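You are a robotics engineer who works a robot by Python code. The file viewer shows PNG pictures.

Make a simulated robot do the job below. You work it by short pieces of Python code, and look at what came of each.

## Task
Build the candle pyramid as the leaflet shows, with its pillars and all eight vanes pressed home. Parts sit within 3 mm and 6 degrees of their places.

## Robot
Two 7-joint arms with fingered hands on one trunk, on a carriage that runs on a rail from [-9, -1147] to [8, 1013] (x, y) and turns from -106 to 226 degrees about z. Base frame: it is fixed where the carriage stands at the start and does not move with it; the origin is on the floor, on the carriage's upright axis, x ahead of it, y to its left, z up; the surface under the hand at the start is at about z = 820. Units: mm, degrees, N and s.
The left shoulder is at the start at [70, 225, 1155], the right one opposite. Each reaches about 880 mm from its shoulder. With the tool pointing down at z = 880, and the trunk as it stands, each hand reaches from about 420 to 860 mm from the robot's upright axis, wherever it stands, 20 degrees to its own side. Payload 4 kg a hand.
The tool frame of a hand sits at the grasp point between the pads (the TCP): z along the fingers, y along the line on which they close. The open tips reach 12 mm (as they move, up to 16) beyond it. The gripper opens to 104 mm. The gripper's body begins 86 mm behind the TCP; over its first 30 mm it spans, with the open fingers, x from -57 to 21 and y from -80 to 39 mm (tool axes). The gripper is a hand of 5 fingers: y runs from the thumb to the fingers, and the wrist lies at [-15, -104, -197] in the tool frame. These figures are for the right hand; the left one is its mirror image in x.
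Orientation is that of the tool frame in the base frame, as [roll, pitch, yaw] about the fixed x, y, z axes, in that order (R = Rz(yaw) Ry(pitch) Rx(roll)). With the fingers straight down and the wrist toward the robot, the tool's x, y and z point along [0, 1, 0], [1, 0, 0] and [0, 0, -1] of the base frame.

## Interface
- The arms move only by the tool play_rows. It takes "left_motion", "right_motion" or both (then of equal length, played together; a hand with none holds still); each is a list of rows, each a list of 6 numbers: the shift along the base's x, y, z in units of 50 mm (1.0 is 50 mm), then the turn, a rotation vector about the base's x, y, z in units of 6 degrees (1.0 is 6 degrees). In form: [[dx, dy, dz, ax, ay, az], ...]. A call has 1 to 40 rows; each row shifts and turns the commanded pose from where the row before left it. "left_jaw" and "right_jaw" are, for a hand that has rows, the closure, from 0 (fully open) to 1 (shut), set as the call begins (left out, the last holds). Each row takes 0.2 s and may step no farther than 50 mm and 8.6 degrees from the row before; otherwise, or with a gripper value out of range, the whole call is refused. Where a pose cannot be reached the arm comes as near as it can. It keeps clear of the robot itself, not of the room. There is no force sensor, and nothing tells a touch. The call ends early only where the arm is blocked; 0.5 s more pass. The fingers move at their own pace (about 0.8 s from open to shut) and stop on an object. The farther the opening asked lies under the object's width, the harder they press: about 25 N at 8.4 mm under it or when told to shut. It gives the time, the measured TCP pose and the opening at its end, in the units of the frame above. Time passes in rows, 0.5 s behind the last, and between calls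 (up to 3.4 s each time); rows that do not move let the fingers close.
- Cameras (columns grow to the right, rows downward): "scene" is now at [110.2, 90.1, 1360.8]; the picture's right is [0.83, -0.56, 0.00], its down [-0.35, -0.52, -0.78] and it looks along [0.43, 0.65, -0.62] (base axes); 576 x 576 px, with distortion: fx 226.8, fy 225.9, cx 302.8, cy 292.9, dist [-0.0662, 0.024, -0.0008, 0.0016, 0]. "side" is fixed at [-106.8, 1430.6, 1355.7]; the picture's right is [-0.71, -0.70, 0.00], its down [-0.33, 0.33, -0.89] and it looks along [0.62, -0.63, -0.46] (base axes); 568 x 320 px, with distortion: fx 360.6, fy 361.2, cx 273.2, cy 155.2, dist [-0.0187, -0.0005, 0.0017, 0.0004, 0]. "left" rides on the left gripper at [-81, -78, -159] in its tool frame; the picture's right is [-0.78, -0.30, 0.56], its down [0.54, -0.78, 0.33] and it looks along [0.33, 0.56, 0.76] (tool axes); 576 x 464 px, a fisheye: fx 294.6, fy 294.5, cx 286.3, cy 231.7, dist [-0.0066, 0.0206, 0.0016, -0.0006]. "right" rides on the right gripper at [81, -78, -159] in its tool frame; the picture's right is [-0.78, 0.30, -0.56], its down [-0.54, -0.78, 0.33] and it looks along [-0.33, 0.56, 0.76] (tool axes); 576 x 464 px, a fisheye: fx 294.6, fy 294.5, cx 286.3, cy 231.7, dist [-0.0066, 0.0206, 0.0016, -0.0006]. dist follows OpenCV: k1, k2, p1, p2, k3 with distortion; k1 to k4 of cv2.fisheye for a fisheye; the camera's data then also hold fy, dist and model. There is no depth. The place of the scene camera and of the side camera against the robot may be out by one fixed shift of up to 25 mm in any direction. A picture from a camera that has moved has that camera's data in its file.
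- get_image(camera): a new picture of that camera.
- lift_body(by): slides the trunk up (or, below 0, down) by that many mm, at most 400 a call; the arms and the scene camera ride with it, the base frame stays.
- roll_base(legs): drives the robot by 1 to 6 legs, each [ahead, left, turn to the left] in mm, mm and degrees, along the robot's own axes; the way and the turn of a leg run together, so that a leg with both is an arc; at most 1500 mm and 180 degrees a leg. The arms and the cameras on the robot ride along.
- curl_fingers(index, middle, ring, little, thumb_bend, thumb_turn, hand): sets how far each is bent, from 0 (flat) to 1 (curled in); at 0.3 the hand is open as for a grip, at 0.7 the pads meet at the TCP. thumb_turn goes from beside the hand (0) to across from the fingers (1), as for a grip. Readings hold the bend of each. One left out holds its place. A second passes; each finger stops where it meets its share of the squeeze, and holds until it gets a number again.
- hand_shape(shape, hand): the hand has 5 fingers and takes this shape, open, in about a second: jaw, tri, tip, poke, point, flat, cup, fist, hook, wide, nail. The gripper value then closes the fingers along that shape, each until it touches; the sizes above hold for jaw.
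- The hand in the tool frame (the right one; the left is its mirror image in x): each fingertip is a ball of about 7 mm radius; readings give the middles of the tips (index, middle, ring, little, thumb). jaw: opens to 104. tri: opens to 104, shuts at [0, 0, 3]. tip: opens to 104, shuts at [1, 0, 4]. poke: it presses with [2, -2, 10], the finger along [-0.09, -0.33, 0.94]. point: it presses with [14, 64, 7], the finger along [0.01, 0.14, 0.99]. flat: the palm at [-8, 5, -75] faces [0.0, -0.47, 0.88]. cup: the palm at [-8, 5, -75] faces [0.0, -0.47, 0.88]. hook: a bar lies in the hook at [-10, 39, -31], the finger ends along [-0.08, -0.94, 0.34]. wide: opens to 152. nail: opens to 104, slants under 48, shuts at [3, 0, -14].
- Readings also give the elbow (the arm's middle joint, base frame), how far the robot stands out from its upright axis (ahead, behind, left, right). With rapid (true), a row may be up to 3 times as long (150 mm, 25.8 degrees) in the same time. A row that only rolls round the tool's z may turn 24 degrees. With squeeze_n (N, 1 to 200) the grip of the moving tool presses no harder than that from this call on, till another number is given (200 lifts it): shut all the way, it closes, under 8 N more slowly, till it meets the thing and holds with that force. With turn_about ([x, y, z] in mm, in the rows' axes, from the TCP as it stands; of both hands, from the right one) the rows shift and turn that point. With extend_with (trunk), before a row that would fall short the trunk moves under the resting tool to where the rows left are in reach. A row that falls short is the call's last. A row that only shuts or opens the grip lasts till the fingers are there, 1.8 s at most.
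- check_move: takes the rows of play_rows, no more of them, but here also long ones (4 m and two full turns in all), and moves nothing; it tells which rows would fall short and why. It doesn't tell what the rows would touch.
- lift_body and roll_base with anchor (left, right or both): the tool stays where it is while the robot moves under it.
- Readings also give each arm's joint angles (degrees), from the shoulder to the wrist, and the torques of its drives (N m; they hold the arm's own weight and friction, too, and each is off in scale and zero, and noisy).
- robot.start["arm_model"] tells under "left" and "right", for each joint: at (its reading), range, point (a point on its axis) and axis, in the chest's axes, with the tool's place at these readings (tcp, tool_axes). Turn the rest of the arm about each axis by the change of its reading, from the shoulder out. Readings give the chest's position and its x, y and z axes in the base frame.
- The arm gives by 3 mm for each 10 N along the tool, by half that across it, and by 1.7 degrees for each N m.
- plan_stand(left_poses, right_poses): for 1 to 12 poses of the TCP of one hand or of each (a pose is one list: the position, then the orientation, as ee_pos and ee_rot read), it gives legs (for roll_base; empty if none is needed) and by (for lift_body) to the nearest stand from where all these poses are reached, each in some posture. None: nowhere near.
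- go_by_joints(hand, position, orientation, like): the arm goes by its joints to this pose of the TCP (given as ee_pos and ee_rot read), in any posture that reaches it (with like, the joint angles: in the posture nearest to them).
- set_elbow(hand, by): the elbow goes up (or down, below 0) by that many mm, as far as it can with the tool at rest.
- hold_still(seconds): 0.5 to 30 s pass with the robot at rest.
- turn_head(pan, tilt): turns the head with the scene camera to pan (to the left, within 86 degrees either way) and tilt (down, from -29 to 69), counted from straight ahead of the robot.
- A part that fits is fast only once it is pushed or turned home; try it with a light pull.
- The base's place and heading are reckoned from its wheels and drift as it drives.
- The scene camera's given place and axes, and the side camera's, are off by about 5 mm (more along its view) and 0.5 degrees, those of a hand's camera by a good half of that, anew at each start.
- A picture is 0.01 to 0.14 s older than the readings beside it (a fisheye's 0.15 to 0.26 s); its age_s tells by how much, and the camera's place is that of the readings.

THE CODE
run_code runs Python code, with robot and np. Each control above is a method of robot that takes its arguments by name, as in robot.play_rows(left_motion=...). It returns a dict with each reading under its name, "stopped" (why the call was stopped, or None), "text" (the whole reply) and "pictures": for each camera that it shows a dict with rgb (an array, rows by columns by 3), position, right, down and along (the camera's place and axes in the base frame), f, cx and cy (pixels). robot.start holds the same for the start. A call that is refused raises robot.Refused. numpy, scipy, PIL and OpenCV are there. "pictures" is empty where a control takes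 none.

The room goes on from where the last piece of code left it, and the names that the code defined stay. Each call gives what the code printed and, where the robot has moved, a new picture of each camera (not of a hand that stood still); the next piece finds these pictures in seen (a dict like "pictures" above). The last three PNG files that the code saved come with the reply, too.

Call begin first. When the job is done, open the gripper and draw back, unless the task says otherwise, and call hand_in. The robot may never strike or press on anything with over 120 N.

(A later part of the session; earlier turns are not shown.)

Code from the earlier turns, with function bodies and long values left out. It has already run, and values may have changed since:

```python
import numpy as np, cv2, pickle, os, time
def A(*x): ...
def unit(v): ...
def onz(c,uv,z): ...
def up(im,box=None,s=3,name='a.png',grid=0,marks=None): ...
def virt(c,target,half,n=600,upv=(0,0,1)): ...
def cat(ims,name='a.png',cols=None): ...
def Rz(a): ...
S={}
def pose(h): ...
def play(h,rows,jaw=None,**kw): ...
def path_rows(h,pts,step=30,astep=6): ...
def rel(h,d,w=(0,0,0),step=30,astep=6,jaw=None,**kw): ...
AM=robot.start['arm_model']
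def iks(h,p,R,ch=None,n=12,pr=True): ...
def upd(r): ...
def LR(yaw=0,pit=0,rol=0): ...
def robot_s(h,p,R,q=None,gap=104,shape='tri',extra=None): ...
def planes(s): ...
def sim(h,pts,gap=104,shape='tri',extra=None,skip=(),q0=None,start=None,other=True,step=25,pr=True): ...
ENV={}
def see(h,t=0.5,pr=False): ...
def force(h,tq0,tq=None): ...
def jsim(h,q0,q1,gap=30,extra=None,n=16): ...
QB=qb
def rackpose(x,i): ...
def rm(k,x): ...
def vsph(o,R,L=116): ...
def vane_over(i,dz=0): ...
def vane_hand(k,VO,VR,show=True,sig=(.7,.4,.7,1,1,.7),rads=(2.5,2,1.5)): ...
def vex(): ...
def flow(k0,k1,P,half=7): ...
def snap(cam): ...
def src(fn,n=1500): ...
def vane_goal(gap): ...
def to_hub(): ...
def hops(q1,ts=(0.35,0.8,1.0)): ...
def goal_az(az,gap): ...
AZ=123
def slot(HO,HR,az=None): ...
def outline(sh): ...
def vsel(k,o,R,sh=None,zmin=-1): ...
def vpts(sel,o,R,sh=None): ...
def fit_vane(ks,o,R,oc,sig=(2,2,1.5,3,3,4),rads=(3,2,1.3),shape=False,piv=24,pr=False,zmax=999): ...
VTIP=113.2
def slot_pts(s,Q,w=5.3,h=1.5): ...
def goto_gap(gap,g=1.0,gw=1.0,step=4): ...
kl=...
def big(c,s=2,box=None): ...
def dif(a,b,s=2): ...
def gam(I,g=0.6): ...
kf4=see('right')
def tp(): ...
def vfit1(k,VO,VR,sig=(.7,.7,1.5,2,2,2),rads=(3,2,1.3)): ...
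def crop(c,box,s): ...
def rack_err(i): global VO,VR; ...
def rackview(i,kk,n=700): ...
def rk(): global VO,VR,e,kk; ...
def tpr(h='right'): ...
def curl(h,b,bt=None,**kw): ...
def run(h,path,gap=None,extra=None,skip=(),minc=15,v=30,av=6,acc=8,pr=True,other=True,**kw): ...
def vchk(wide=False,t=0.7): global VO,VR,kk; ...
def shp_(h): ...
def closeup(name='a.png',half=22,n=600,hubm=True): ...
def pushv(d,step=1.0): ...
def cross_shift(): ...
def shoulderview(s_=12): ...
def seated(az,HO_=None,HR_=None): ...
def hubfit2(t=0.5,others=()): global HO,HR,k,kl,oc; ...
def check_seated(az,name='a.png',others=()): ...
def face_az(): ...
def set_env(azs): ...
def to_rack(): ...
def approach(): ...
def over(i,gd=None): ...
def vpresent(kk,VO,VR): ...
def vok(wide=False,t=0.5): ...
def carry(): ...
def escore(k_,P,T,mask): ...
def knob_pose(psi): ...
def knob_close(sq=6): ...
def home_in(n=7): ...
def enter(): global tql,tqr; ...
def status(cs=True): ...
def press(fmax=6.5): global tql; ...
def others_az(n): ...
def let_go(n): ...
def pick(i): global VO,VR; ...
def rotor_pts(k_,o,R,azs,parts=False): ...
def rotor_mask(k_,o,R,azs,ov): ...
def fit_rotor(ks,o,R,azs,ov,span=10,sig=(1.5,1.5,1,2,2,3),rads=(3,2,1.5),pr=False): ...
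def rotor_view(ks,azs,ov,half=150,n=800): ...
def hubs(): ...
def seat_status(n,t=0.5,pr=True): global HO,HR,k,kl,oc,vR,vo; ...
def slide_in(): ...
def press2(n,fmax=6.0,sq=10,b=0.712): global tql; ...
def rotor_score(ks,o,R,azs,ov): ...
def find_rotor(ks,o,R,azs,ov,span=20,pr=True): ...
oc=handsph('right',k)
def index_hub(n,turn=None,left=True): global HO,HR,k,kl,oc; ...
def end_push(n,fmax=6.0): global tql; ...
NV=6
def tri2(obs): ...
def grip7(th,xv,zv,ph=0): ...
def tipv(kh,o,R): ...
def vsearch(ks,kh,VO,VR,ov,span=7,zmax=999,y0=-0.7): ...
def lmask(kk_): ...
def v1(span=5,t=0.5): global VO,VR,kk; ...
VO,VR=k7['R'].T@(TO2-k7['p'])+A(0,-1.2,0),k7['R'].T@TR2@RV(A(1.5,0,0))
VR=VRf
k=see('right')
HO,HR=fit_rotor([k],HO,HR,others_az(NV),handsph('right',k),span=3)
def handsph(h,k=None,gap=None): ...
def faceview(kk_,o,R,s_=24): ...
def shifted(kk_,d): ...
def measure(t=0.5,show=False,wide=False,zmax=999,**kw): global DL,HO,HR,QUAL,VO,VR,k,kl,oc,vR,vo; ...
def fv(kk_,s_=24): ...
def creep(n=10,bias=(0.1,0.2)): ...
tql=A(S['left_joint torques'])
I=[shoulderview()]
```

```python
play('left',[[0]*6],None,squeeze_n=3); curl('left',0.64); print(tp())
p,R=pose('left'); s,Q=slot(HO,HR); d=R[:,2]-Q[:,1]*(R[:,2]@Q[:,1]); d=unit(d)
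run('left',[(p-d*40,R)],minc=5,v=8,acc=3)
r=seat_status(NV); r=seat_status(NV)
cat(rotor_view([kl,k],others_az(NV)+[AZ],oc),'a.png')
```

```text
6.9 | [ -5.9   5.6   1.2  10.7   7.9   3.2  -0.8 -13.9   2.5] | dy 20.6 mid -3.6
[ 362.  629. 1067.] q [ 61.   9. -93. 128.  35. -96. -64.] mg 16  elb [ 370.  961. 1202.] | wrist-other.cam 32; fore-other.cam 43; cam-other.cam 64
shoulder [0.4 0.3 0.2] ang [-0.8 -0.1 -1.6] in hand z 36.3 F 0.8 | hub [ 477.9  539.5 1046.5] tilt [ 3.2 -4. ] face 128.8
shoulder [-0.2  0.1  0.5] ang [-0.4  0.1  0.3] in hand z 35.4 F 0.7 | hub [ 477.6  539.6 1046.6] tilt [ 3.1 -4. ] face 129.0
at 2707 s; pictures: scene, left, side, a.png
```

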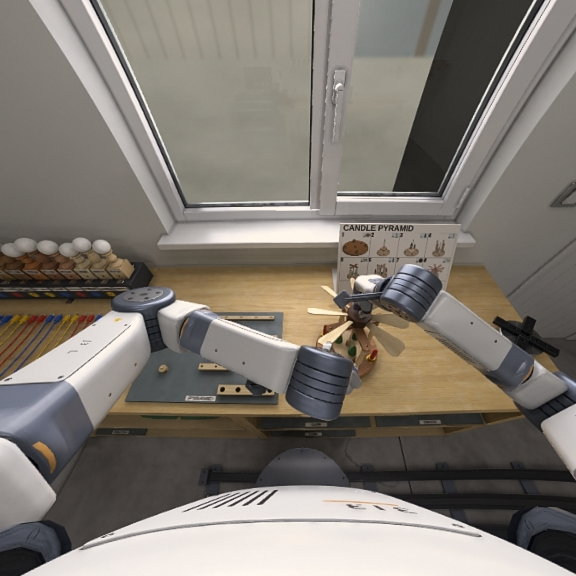

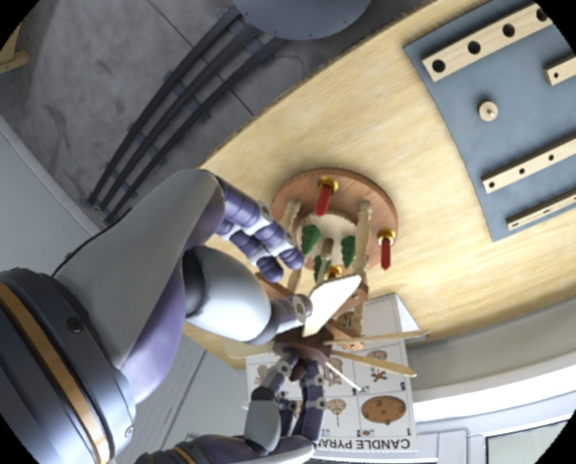

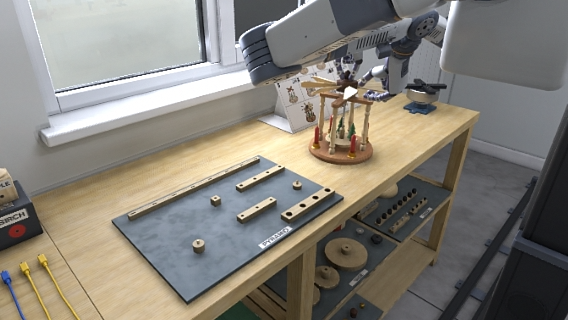

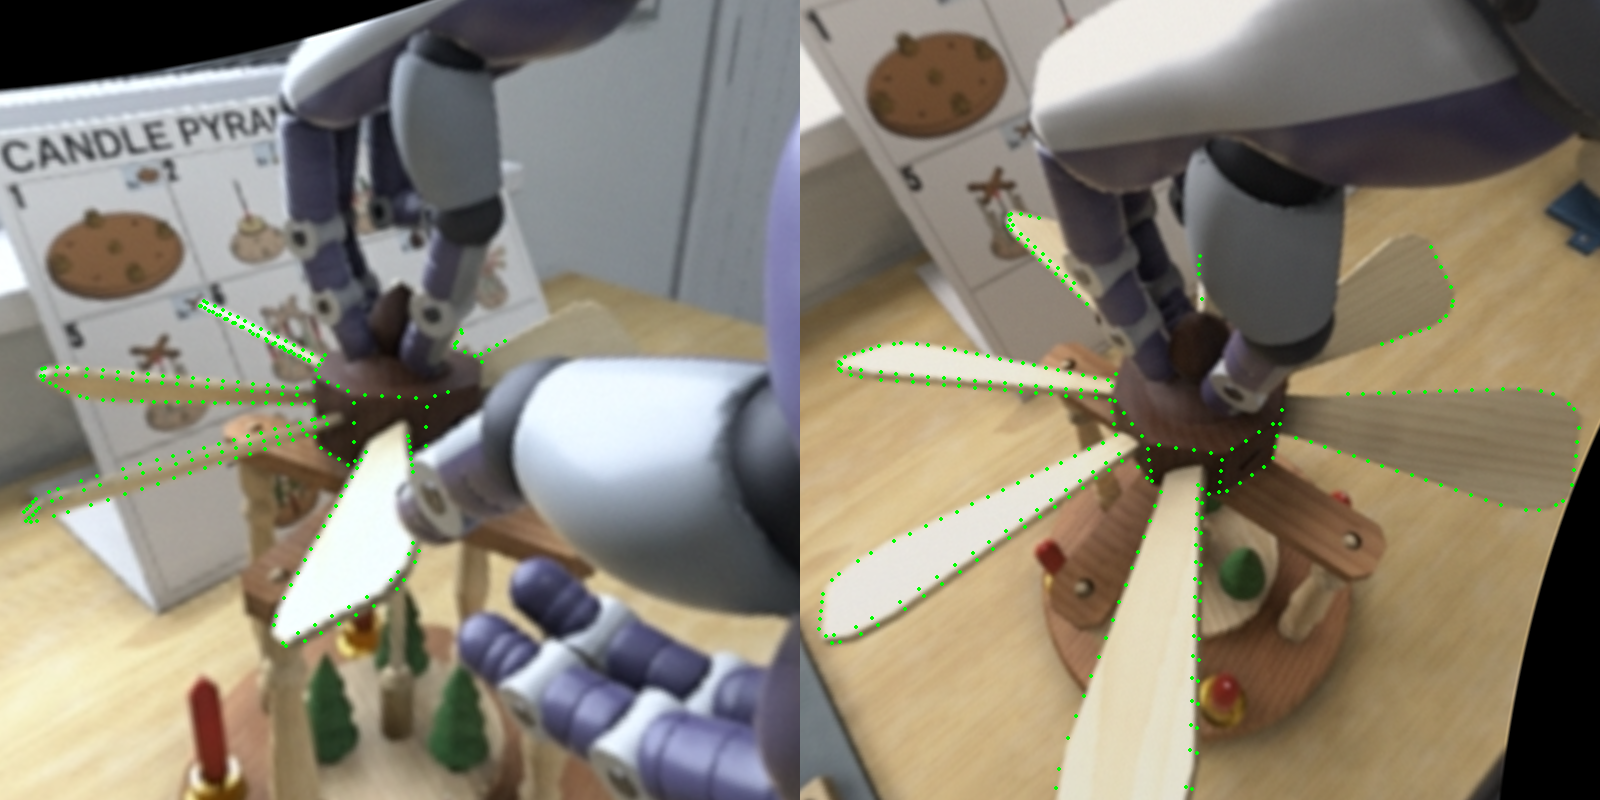

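```python
NV=7; set_env([AZ]+others_az(6)); TIGHT=False
p,R=pose('left')
path=[(p+A(12,8,45),R),(A(420,685,1120),Rz(-10)@R),(A(490,780,1120),Rz(-20)@R),(A(520,900,1070),Rz(-20)@R),(A(520,1000,1040),Rz(-10)@R)]
run('left',path,minc=15,v=20,av=4)
q0=A(S['left_joint angles']); w=jsim('left',q0,QB,gap=16); print(q0,QB,w[0]); assert w[0][0]>25
hops(QB,(0.5,1.0))
```

```text
[ 373.  636. 1111.] q [ 65.  10. -87. 130.  42. -99. -66.] mg 14  elb [ 381.  963. 1224.] | fing-V0 21; wrist-other.cam 29; thumb-other.cam 36
[ 420.  685. 1120.] q [ 68.  26. -83. 132.  50. -86. -85.] mg 12  elb [ 366. 1056. 1251.] | wrist-other.cam 23; palm-other.cam 30; thumb-other.cam 36
[ 490.  780. 1120.] q [  70.   48.  -79.  127.   66.  -69. -119.] mg 12  elb [ 301. 1164. 1286.] | palm-other.cam 49; wrist-other.cam 53; fing-other.cam 55
[ 520.  900. 1070.] q [  64.   65.  -80.  119.   75.  -56. -143.] mg 18  elb [ 222. 1223. 1298.] | fing-V1 118; thumb-V1 139; fing-V0 143
[ 520. 1000. 1040.] q [  59.   75.  -81.  115.   77.  -47. -147.] mg 25  elb [ 167. 1247. 1314.] | fing-blk 169; fing-holder2 182; fing-tray 187
[  58.1   75.   -79.   114.5   77.   -47.7 -147.6] [ 47.31  70.2  -50.9  125.99  49.19 -72.82  53.06] (np.float64(170.16867425662895), 'fing', 'blk')
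0.5 [52.3, 72.5, -64.1, 120.2, 63.3, -60.8, -47.4] 17.0
1.0 [46.5, 69.9, -50.1, 125.9, 48.9, -72.8, 52.8] 17.0
at 2717 s; pictures: scene, left, side
```

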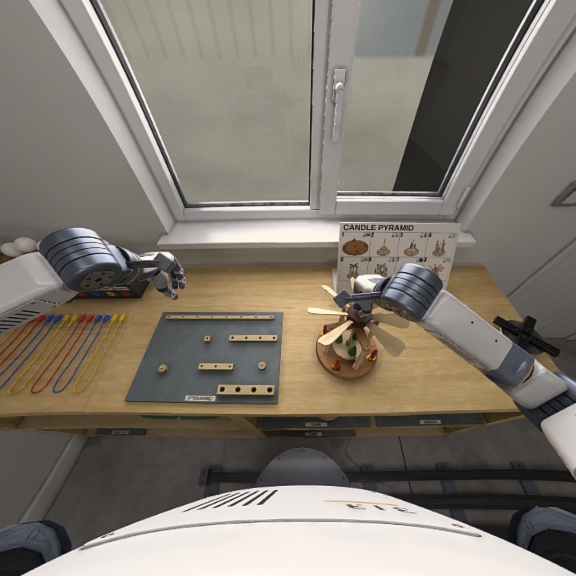

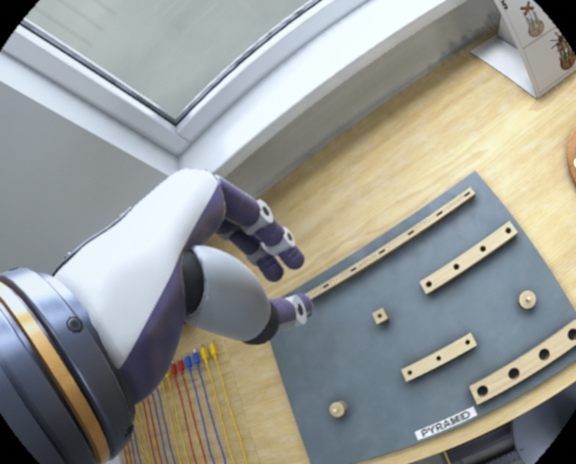

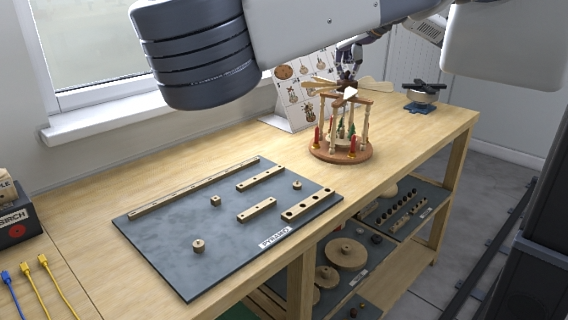

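```python
I=index_hub(7,left=False)
play('right',[[0]*6],None,squeeze_n=4); curl('right',0.58)
k=see('right',1.0); HO,HR=find_rotor([k],HO,HR,others_az(7),handsph('right',k),span=8); print(hubs())
rel('right',(0,0,50),step=8)
k=see('right',1.0); HO,HR=find_rotor([k],HO,HR,others_az(7),handsph('right',k),span=8); print(hubs())
I+=rotor_view([k],others_az(7),handsph('right',k)); cat(I,'a.png'); set_env(others_az(7))
```

```text
[10311, 10310, 10308, 10306, 10297]
hub [ 477.4  539.3 1046.6] tilt [ 2.  -2.7] face 126.8  13.7 | [  6.1  12.5   4.7 -11.   16.3   5.2  -0.8 -15.1   3.9] | dy 29.5 mid -0.3[0.65, 0.62, 0.95, 0.96, 0.65, 1.0]fingers
[10042, 10039, 10037, 10037, 10036]
hub [ 478.5  539.1 1046.6] tilt [ 0.1 -4.1] face 127.2
[11565, 11563, 11557, 11542, 11521]
hub [ 478.7  539.2 1046.4] tilt [-0.3 -4.6] face 127.3
at 2742 s; pictures: scene, right, side, a.png
```

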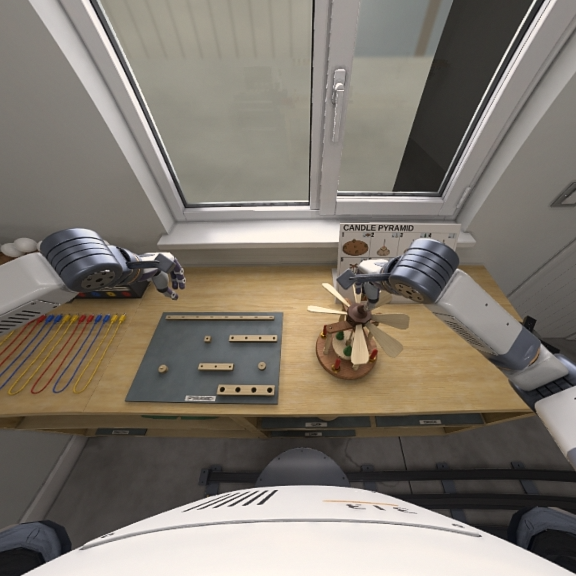

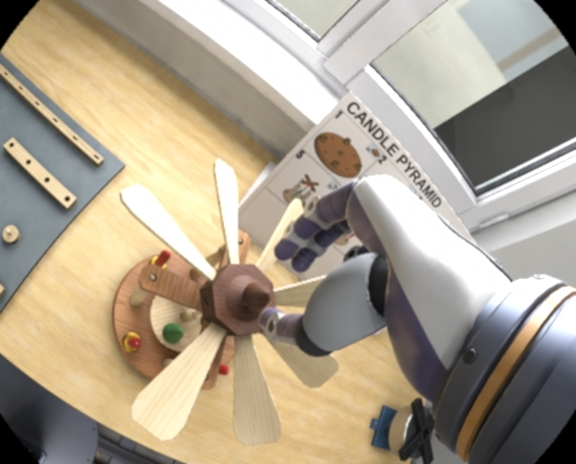

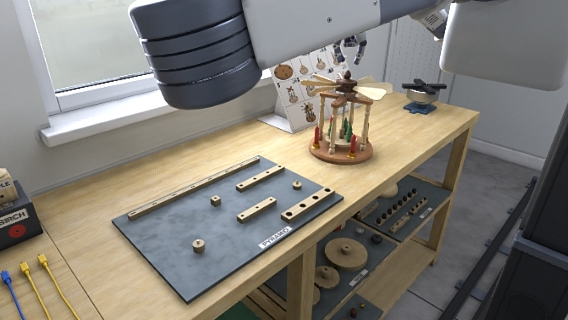

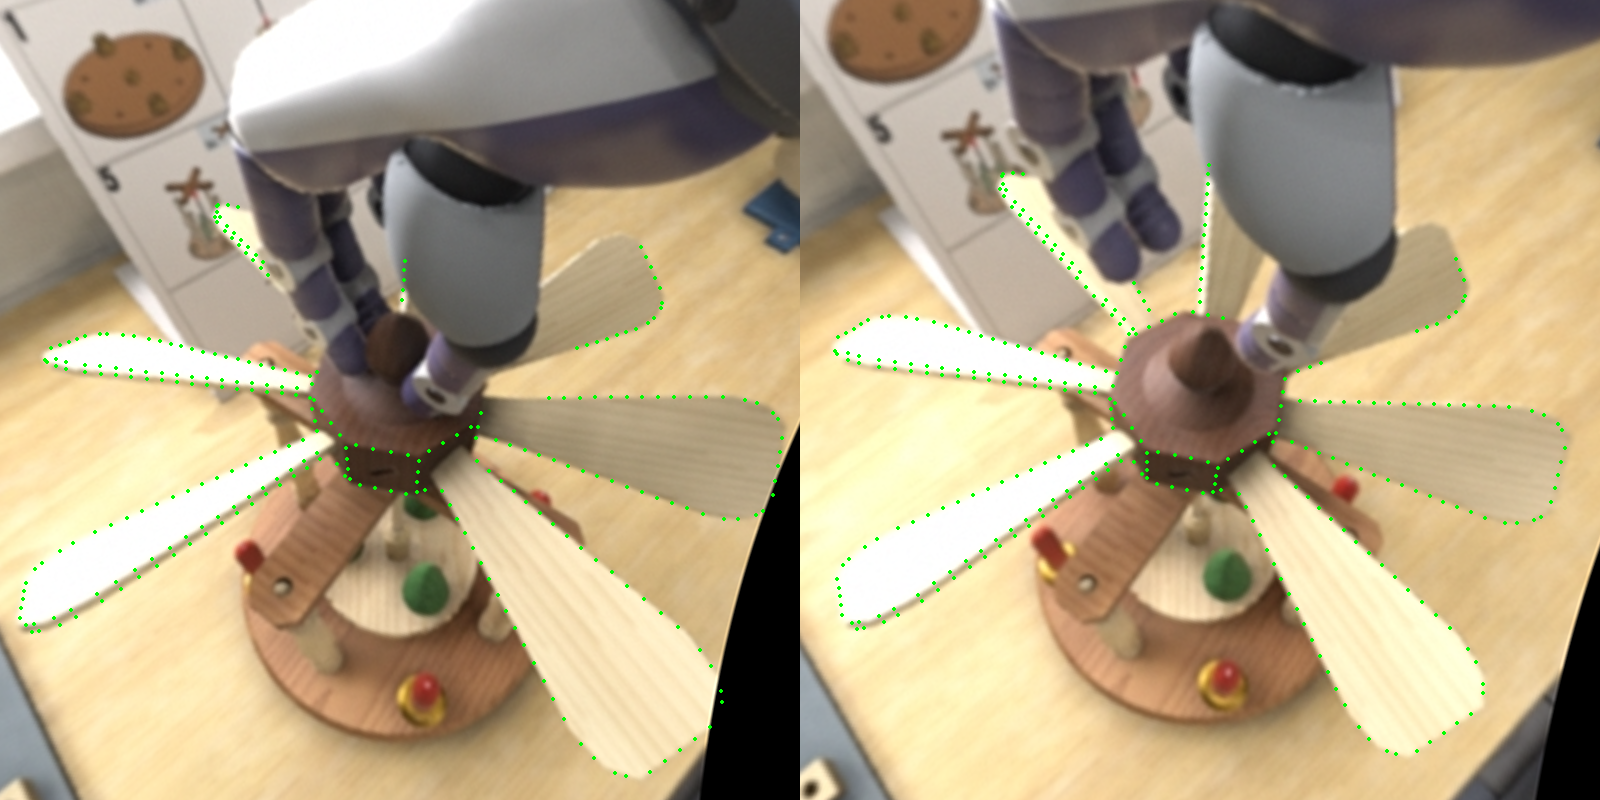

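```python
r=robot.hold_still(seconds=0.5); print(r['text'][:3000])
print(AM['right']['point'],AM['right'].keys())
v=virt(kf4,A(-30,441,2),200,900,upv=(1,0,0)); gam(up(v,None,1,None),0.7).save('a.png'); up(kf4,None,2,'b.png'); print(kf4['position'])
```

```text
time: 2742.0
left_ee_pos: [500.1, 990.7, 1119.5]
left_ee_rot: [179.9, 0.0, 89.7]
left_finger_gap: 17.0
left_shape: fingers
left_bend: [0.64, 0.64, 1.0, 1.0, 0.65, 1.0]
left_fingertips: [[-6.2, 15.1, 4.1], [11.2, 15.1, 4.2], [25.0, -5.2, -62.8], [36.3, -7.0, -68.1], [1.0, -16.2, 4.3]]
left_joint angles: [46.4, 69.9, -50.2, 125.8, 48.8, -72.7, 52.7]
left_joint torques: [11.02, 7.43, 7.32, 1.89, -0.66, 0.58, 0.01]
left_elbow: [178.6, 1239.3, 1284.0]
right_ee_pos: [477.4, 544.1, 1108.4]
right_ee_rot: [180.0, 0.0, 95.1]
right_finger_gap: 34.8
right_shape: fingers
right_bend: [0.57, 0.57, 0.95, 0.96, 0.57, 1.0]
right_fingertips: [[6.1, 24.4, 3.8], [-12.0, 23.7, 4.7], [-25.0, -6.4, -56.5], [-36.0, -7.9, -62.2], [-1.6, -24.6, 2.8]]
right_joint angles: [35.0, 39.1, -39.6, 131.5, 30.0, -98.8, 50.0]
right_joint torques: [11.63, 5.9, 6.23, 3.19, -0.54, 0.66, 0.19]
right_elbow: [244.1, 271.4, 1152.9]
trunk travel left (down, up): [-860.0, 80.0]
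robot x, y, heading: [1.6, 698.3, -0.1]
stands out: [551.0, 228.0, 615.0, 2066.0]
chest position: [4.4, 698.0, 1367.0]
chest axes: [[1.0, 0.003, 0.0], [-0.003, 1.0, 0.0], [0.0, 0.0, 1.0]]
head pan, tilt: [-0.1, 52.0]
[[70.0, -155.0, 0.0], [70.0, -225.0, 0.0], [163.1, -238.8, 39.2], [381.7, -251.4, 134.7], [390.7, -150.1, 157.9], [371.2, 64.3, 189.7], [404.2, 64.3, 145.7]] dict_keys(['at', 'range', 'point', 'axis', 'slides', 'tcp', 'tool_axes'])
[ 199.32  280.02 1000.19]
at 2742 s; pictures: scene, side, a.png, b.png
```

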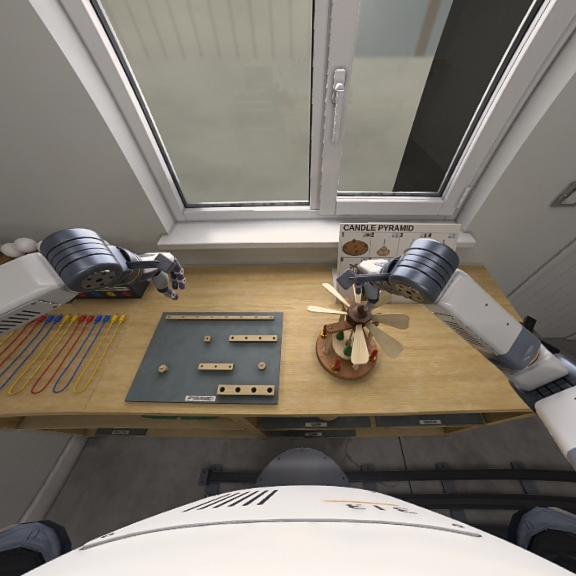

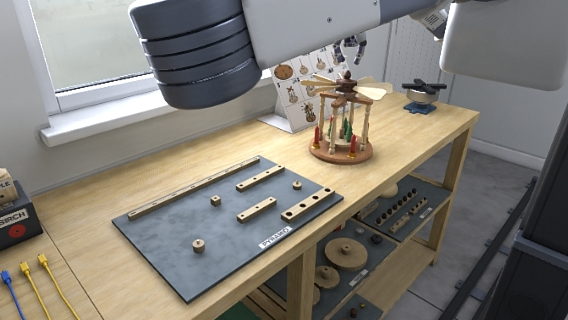

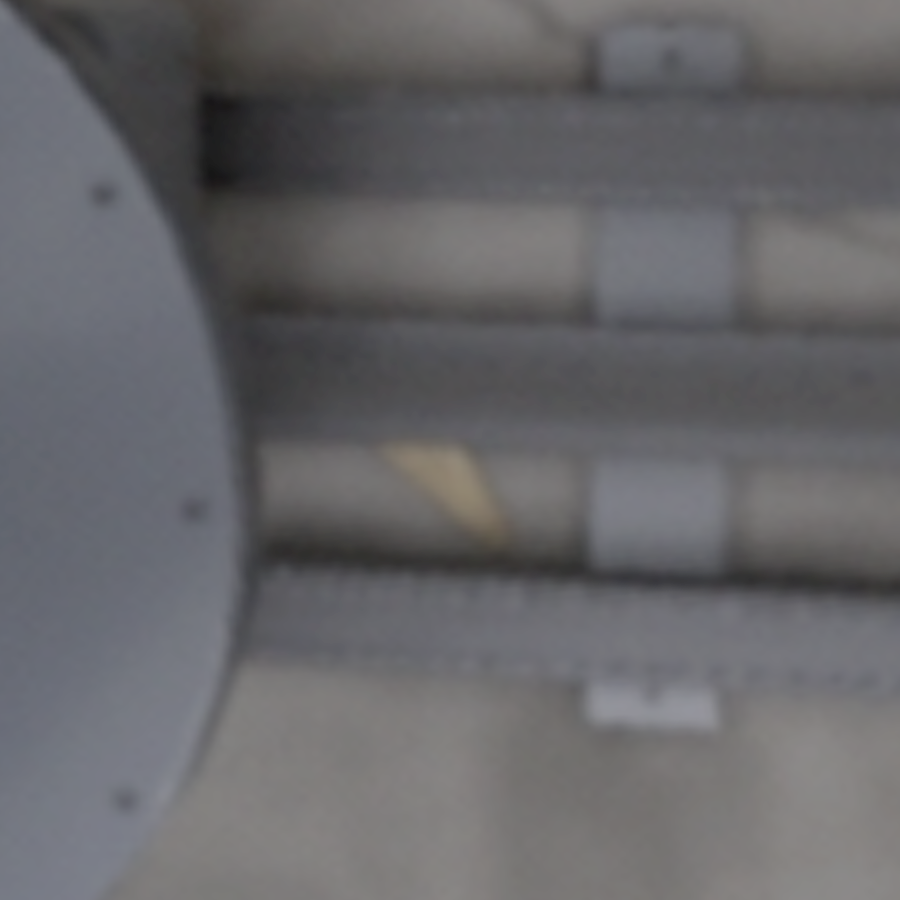

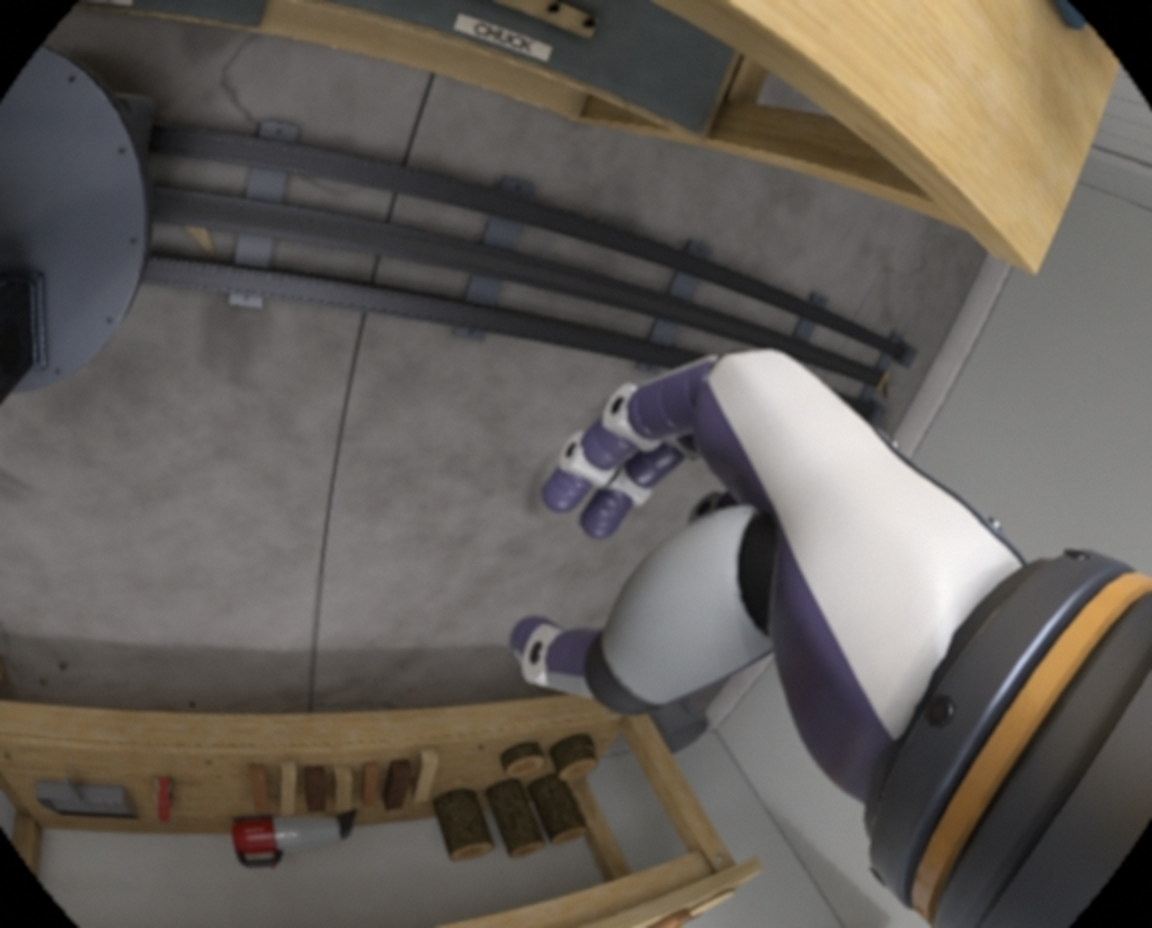

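```python
for n in ['fk','cam','loc','toolpose','pose','smooth','path_rows','upd']: src(n)
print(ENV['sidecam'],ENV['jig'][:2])
```

```text
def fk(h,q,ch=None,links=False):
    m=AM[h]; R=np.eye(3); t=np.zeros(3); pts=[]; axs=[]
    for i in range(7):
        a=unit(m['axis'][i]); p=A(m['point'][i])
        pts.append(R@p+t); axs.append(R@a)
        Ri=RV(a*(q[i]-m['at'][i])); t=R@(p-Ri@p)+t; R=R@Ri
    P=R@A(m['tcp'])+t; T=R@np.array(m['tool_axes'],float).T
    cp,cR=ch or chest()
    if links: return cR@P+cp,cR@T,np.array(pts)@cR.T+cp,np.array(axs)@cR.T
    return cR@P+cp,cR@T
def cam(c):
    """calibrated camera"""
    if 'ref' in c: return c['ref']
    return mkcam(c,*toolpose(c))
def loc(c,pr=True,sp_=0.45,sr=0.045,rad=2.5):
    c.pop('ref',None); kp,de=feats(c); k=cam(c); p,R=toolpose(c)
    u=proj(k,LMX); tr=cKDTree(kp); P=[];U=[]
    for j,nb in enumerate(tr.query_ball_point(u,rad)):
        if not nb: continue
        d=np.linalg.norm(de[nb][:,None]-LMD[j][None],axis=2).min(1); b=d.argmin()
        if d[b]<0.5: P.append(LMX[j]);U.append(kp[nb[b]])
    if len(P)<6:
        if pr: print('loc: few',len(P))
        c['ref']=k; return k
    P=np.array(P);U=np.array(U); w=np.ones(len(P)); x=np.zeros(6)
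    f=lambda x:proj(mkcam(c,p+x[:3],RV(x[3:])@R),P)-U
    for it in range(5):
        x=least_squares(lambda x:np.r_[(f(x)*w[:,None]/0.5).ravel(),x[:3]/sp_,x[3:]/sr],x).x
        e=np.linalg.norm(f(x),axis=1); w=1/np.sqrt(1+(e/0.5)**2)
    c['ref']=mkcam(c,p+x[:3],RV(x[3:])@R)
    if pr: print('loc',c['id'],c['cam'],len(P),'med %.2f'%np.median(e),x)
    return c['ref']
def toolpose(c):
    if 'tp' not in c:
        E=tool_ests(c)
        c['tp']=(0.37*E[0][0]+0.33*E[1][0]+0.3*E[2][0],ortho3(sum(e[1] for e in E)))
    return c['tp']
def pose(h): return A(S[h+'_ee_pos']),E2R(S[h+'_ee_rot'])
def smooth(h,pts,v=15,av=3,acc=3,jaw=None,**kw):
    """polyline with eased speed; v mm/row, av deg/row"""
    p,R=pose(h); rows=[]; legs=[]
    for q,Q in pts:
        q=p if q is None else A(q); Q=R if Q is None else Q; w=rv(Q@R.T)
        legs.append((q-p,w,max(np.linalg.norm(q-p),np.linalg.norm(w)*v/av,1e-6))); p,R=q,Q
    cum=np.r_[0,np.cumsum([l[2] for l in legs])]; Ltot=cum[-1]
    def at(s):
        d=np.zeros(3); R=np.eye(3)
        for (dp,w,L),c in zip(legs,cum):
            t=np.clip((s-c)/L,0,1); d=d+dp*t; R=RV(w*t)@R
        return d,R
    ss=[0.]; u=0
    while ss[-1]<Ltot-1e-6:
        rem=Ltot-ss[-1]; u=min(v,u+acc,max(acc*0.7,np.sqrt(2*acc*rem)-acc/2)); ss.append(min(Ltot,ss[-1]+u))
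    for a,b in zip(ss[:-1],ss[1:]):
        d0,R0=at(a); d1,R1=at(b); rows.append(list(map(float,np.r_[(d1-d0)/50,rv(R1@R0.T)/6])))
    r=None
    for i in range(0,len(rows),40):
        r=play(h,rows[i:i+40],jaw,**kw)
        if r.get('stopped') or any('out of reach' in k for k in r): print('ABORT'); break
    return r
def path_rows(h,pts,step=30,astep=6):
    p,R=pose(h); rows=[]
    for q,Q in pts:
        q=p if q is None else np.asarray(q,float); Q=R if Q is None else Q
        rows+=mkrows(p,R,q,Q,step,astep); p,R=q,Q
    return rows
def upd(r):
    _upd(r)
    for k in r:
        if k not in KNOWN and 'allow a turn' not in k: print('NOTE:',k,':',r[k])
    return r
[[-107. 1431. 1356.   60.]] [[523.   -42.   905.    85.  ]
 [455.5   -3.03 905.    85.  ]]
at 2742 s; pictures: none, as the robot has not moved
```

```python
src('chest'); src('tool_ests')
def chs(y,psi,z): return (A(1.6+(y-698)*0.008,y,z)+Rz(psi)@A(3,0,0),Rz(psi))
for h,y,psi,z in [('right',760,226,560),('right',850,226,560),('left',850,226,620),('left',900,200,620),('right',900,0,620),('right',1000,-15,620),('right',100,134,620)]:
    ch=chs(y,psi,z); sg=1 if h=='left' else -1; sh=ch[0]+ch[1]@A(70,225*sg,0); out=[]
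    for yaw in range(-180,180,45):
        o=iks(h,A(-55,438,8),LR(yaw),ch,pr=False)
        o=[x for x in o if x[0][5]<0]
        if o: q,mg,pts=o[0]; out.append('%d:mg%.0f elb%s'%(yaw,mg,np.round(pts[3]).astype(int)))
    print(h,y,psi,'shoulder',np.round(sh),out)
```

```text
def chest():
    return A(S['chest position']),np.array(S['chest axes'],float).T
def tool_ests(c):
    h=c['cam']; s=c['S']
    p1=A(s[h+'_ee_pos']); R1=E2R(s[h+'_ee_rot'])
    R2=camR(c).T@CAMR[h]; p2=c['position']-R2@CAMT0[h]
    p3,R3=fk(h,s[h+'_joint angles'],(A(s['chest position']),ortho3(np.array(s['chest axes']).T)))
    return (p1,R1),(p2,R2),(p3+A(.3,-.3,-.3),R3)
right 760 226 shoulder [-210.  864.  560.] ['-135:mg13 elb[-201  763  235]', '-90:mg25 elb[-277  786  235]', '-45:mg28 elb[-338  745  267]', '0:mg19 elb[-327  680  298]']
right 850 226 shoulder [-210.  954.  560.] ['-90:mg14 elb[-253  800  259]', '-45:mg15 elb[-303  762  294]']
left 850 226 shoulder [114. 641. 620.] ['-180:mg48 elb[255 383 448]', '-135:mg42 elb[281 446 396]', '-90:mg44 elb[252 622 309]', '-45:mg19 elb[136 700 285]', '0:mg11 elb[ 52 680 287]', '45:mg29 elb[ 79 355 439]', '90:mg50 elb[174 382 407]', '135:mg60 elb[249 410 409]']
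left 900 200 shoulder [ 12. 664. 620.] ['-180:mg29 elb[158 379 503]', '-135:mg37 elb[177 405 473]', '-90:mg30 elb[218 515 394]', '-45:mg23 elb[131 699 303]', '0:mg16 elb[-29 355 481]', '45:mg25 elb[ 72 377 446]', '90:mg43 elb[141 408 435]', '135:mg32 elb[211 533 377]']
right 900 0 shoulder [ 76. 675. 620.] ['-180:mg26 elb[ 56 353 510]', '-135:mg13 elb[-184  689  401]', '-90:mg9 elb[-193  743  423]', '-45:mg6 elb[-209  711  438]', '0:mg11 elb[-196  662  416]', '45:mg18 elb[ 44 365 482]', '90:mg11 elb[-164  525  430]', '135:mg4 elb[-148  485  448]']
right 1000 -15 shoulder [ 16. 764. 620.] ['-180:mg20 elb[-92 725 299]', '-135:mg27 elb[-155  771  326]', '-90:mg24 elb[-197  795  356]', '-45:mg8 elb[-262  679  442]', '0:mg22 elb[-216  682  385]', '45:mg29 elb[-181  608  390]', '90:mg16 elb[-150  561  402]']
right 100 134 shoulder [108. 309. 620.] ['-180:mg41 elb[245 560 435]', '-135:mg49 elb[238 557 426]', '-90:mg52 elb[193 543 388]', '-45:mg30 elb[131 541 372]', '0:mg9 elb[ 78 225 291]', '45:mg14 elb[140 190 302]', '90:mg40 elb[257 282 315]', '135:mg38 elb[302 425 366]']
at 2742 s; pictures: none, as the robot has not moved
```

```python
for y,z in [(-120,560),(-40,560),(-40,640),(40,640),(40,720)]:
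    ch=chs(y,180,z); out=[]
    for yaw in (-45,0,45,90,135,180,225,270):
        o=iks('right',A(-55,438,8),LR(yaw),ch,pr=False)
        o=[x for x in o if x[0][5]<0]
        if o: q,mg,pts=o[0]; out.append('%d:mg%.0f e%s'%(yaw,mg,np.round(pts[3]).astype(int)))
    print(y,z,out)
```

```text
-120 560 ['-45:mg6 e[ 26 415 466]', '0:mg7 e[ 79 222 281]', '45:mg28 e[116 148 283]', '90:mg18 e[164 114 320]', '135:mg5 e[205 173 383]', '180:mg12 e[179 204 359]', '225:mg17 e[137 269 354]', '270:mg20 e[ 99 321 365]']
-40 560 ['-45:mg14 e[107 416 392]', '0:mg18 e[-83 520 501]', '45:mg19 e[133 175 293]', '90:mg14 e[178 141 339]', '135:mg9 e[-14 512 492]', '180:mg11 e[-54 520 501]', '225:mg10 e[178 307 371]', '270:mg14 e[140 367 371]']
-40 640 ['-45:mg11 e[ 68 413 433]', '0:mg17 e[ 25 184 315]', '45:mg25 e[130 243 376]', '90:mg17 e[166 186 402]', '135:mg15 e[ 47 474 510]', '180:mg12 e[179 267 432]', '225:mg19 e[140 319 415]', '270:mg24 e[100 374 419]']
40 640 ['-45:mg29 e[-44 575 502]', '0:mg26 e[-64 564 477]', '45:mg22 e[144 304 383]', '90:mg15 e[132 453 448]', '135:mg22 e[ 59 534 482]', '180:mg24 e[ -9 568 499]', '225:mg25 e[-93 577 504]', '270:mg18 e[132 431 428]']
40 720 ['-45:mg17 e[-69 538 516]', '0:mg19 e[-78 524 499]', '45:mg27 e[101 293 431]', '90:mg26 e[105 420 478]', '135:mg22 e[ 70 484 504]', '180:mg23 e[142 280 459]', '225:mg25 e[122 373 465]', '270:mg27 e[ 80 424 463]']
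at 2742 s; pictures: none, as the robot has not moved
```

```python
print([np.round(onz(kf4,A(u),z)) for u,z in (((150,356),0),((150,356),150),((315,358),0),((100,325),0),((470,165),0))])
upd(robot.lift_body(by=70)); print(pose('left')[0],pose('right')[0],S['left_elbow'],S['right_elbow'],S['chest position'])
for h in ('left','right'):
    o=robot_s(h,*pose(h),S[h+'_joint angles'],20,'tri'); print(h,{n:round((v[:,2]-v[:,3]).min()) for n,v in o.items()})
r=upd(robot.roll_base(legs=[[0,-668,0]])); print(r['stopped'],S['robot x, y, heading'],S['stands out'])
```

```text
[array([-1339.,   175.,     0.]), array([-1108.,   190.,   150.]), array([-1594., -1113.,     0.]), array([-1052.,   445.,    -0.]), array([  215., -1540.,     0.])]
[ 501.9  991.7 1188.2] [ 477.3  545.  1177.7] [177.5, 1236.9, 1357.2] [244.1, 269.2, 1222.1] [3.7, 698.4, 1434.6]
left {'fing': 1178, 'thumb': 1178, 'palm': 1253, 'wrist': 1293, 'cam': 1323, 'fore': 1303, 'elbow': 1283, 'upper': 1297}
right {'fing': 1167, 'thumb': 1168, 'palm': 1243, 'wrist': 1283, 'cam': 1313, 'fore': 1170, 'elbow': 1150, 'upper': 1164}
None [-3.5, 23.6, 0.9] [551.0, 228.0, 1211.0, 1395.0]
at 2748 s; pictures: scene, right, left, side
```

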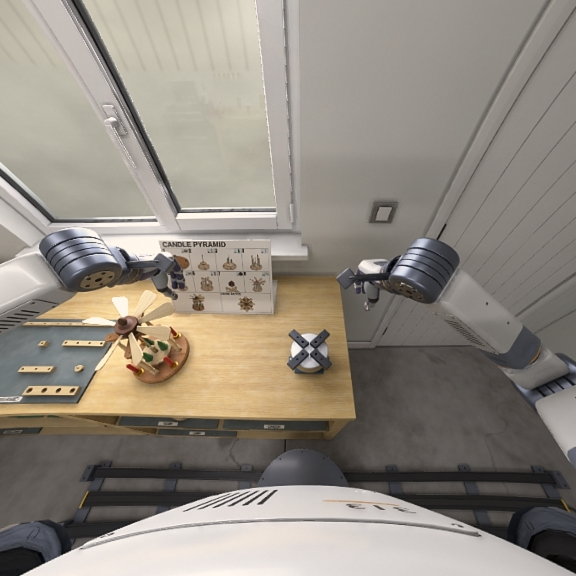

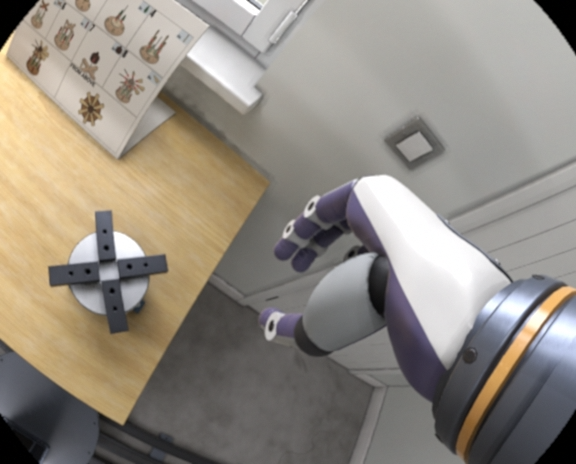

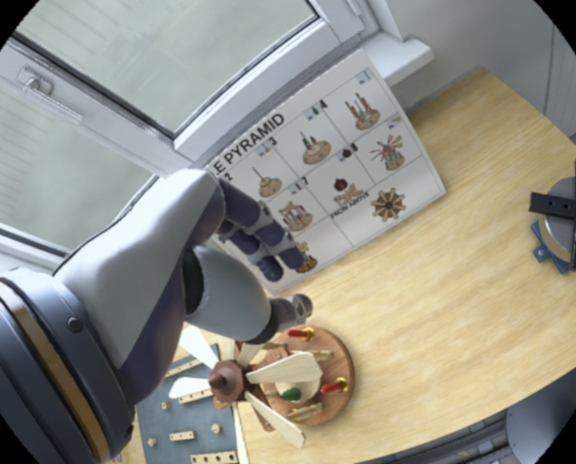

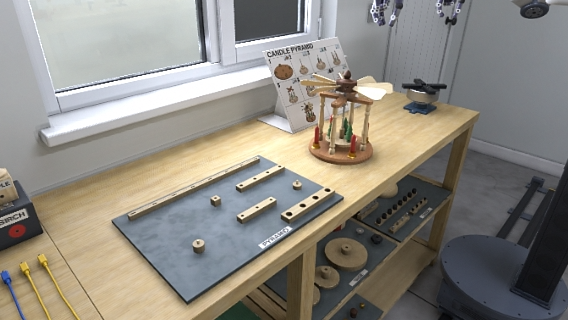

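```python
r=upd(robot.roll_base(legs=[[0,0,90],[0,0,89]])); print(r['stopped'],S['robot x, y, heading'],S['stands out'],S['chest position'])
upd(robot.turn_head(pan=-60,tilt=62))
```

```text
None [-1.0, 27.5, -179.2] [551.0, 228.0, 1394.0, 1210.0] [0.3, 24.5, 1434.6]
at 2758 s; pictures: scene, right, left, side
```

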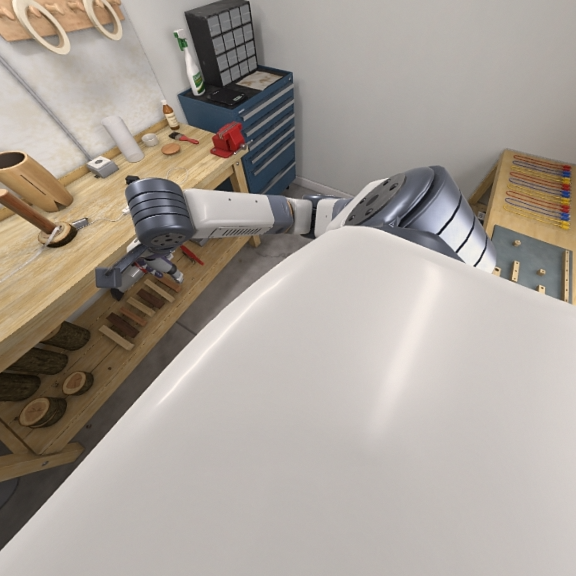

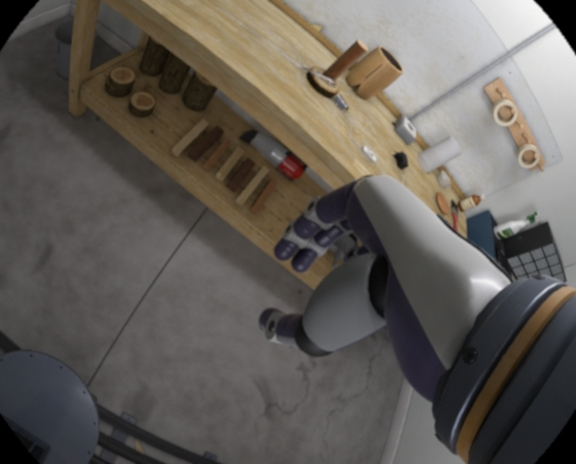

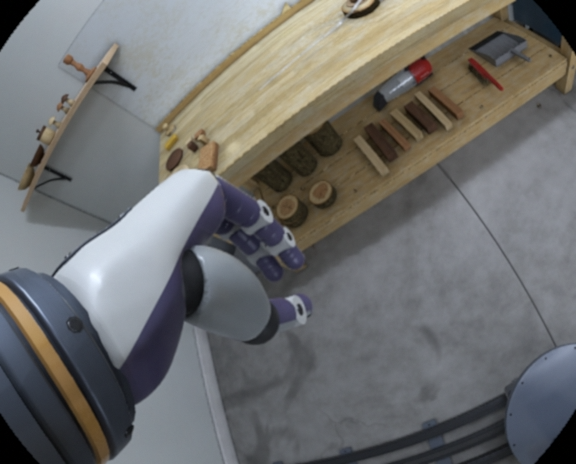

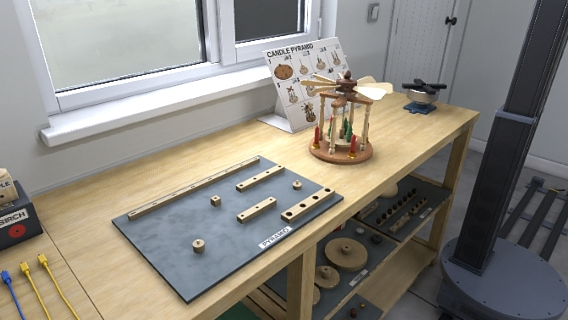

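```python
upd(robot.turn_head(pan=0,tilt=52))
r=upd(robot.lift_body(by=-350)); print(r['stopped'],S['chest position'],S['stands out'])
```

```text
None [0.7, 25.2, 1085.9] [551.0, 228.0, 1394.0, 1210.0]
at 2764 s; pictures: scene, right, left, side
```

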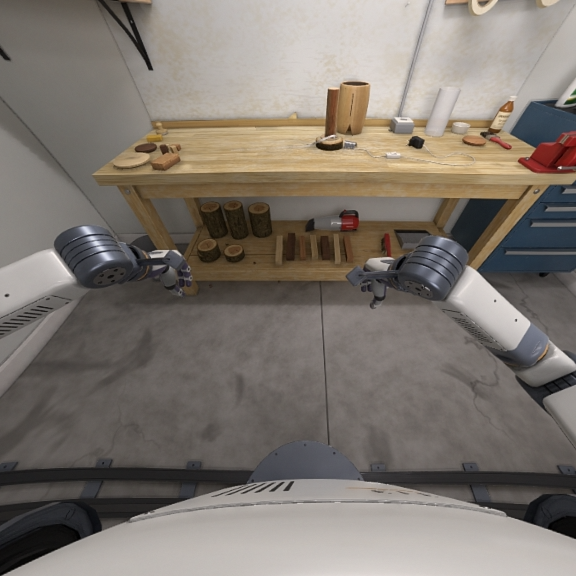

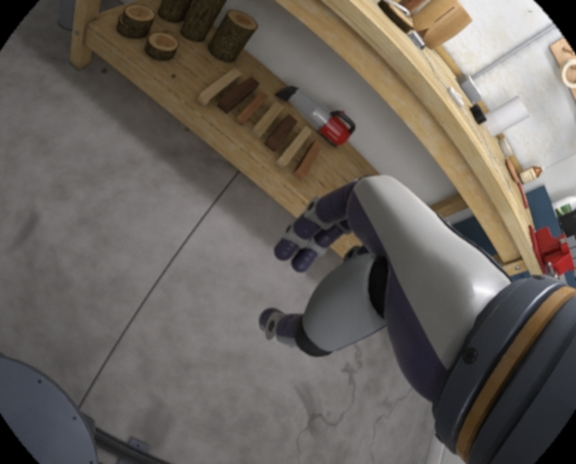

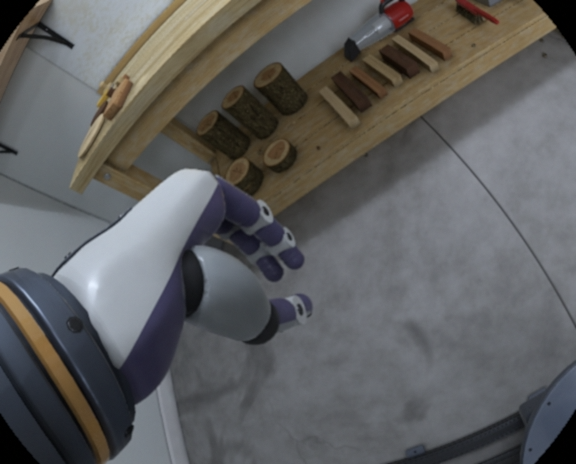

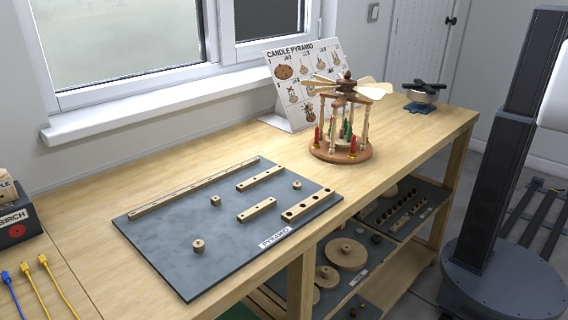

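```python
r=upd(robot.lift_body(by=-385)); print(r['stopped'],S['chest position'],pose('right')[0],S['right_joint angles'])
ENV0=dict(ENV)
planes0=planes
def planes(s):
    P=s[:,:3]; r=s[:,3]; out={}
    out['floor']=P[:,2]-r
    out['bench']=P[:,0]+1050-r
    out['table']=np.where(P[:,2]<820,np.hypot(np.maximum(270-P[:,0],0),np.maximum(-200-P[:,1],0)),np.hypot(np.maximum(270-P[:,0],0),P[:,2]-820))-r
    b=A(S['robot x, y, heading'][:2]); out['base']=np.hypot(np.maximum(np.linalg.norm(P[:,:2]-b,axis=1)-235,0),np.maximum(P[:,2]-190,0))-r
    return out
ENV={}
path=[(A(-420,430,330),LR(165)),(A(-260,500,200),LR(150))]
sim('right',path,gap=35)
print(robot.check_move(right_motion=path_rows('right',path,200,30))['text'][:300])
```

```text
None [-0.1, 24.5, 703.2] [-474.1  174.4  444.2] [35.2, 39.2, -39.8, 131.5, 30.1, -98.7, 50.2]
[-420.  430.  330.] q [-20.  88. -15. 124.  25. -49.  80.] mg 10  elb [-89. 588. 678.] | cam-other.cam 242; elbow-table 282; upper-table 285
[-260.  500.  200.] q [-34.  89. -40. 116. -22. -48. 136.] mg 19  elb [-81. 588. 680.] | fing-floor 190; thumb-floor 190; cam-base 234
every row is in reach
right fingertips at the last pose, as now bent (base frame): [[-283.0, 506.0, 196.0], [-275.0, 521.0, 195.0], [-241.0, 517.0, 256.0], [-234.0, 526.0, 262.0], [-237.0, 489.0, 197.0]]
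at 2770 s; pictures: scene, right, left, side
```

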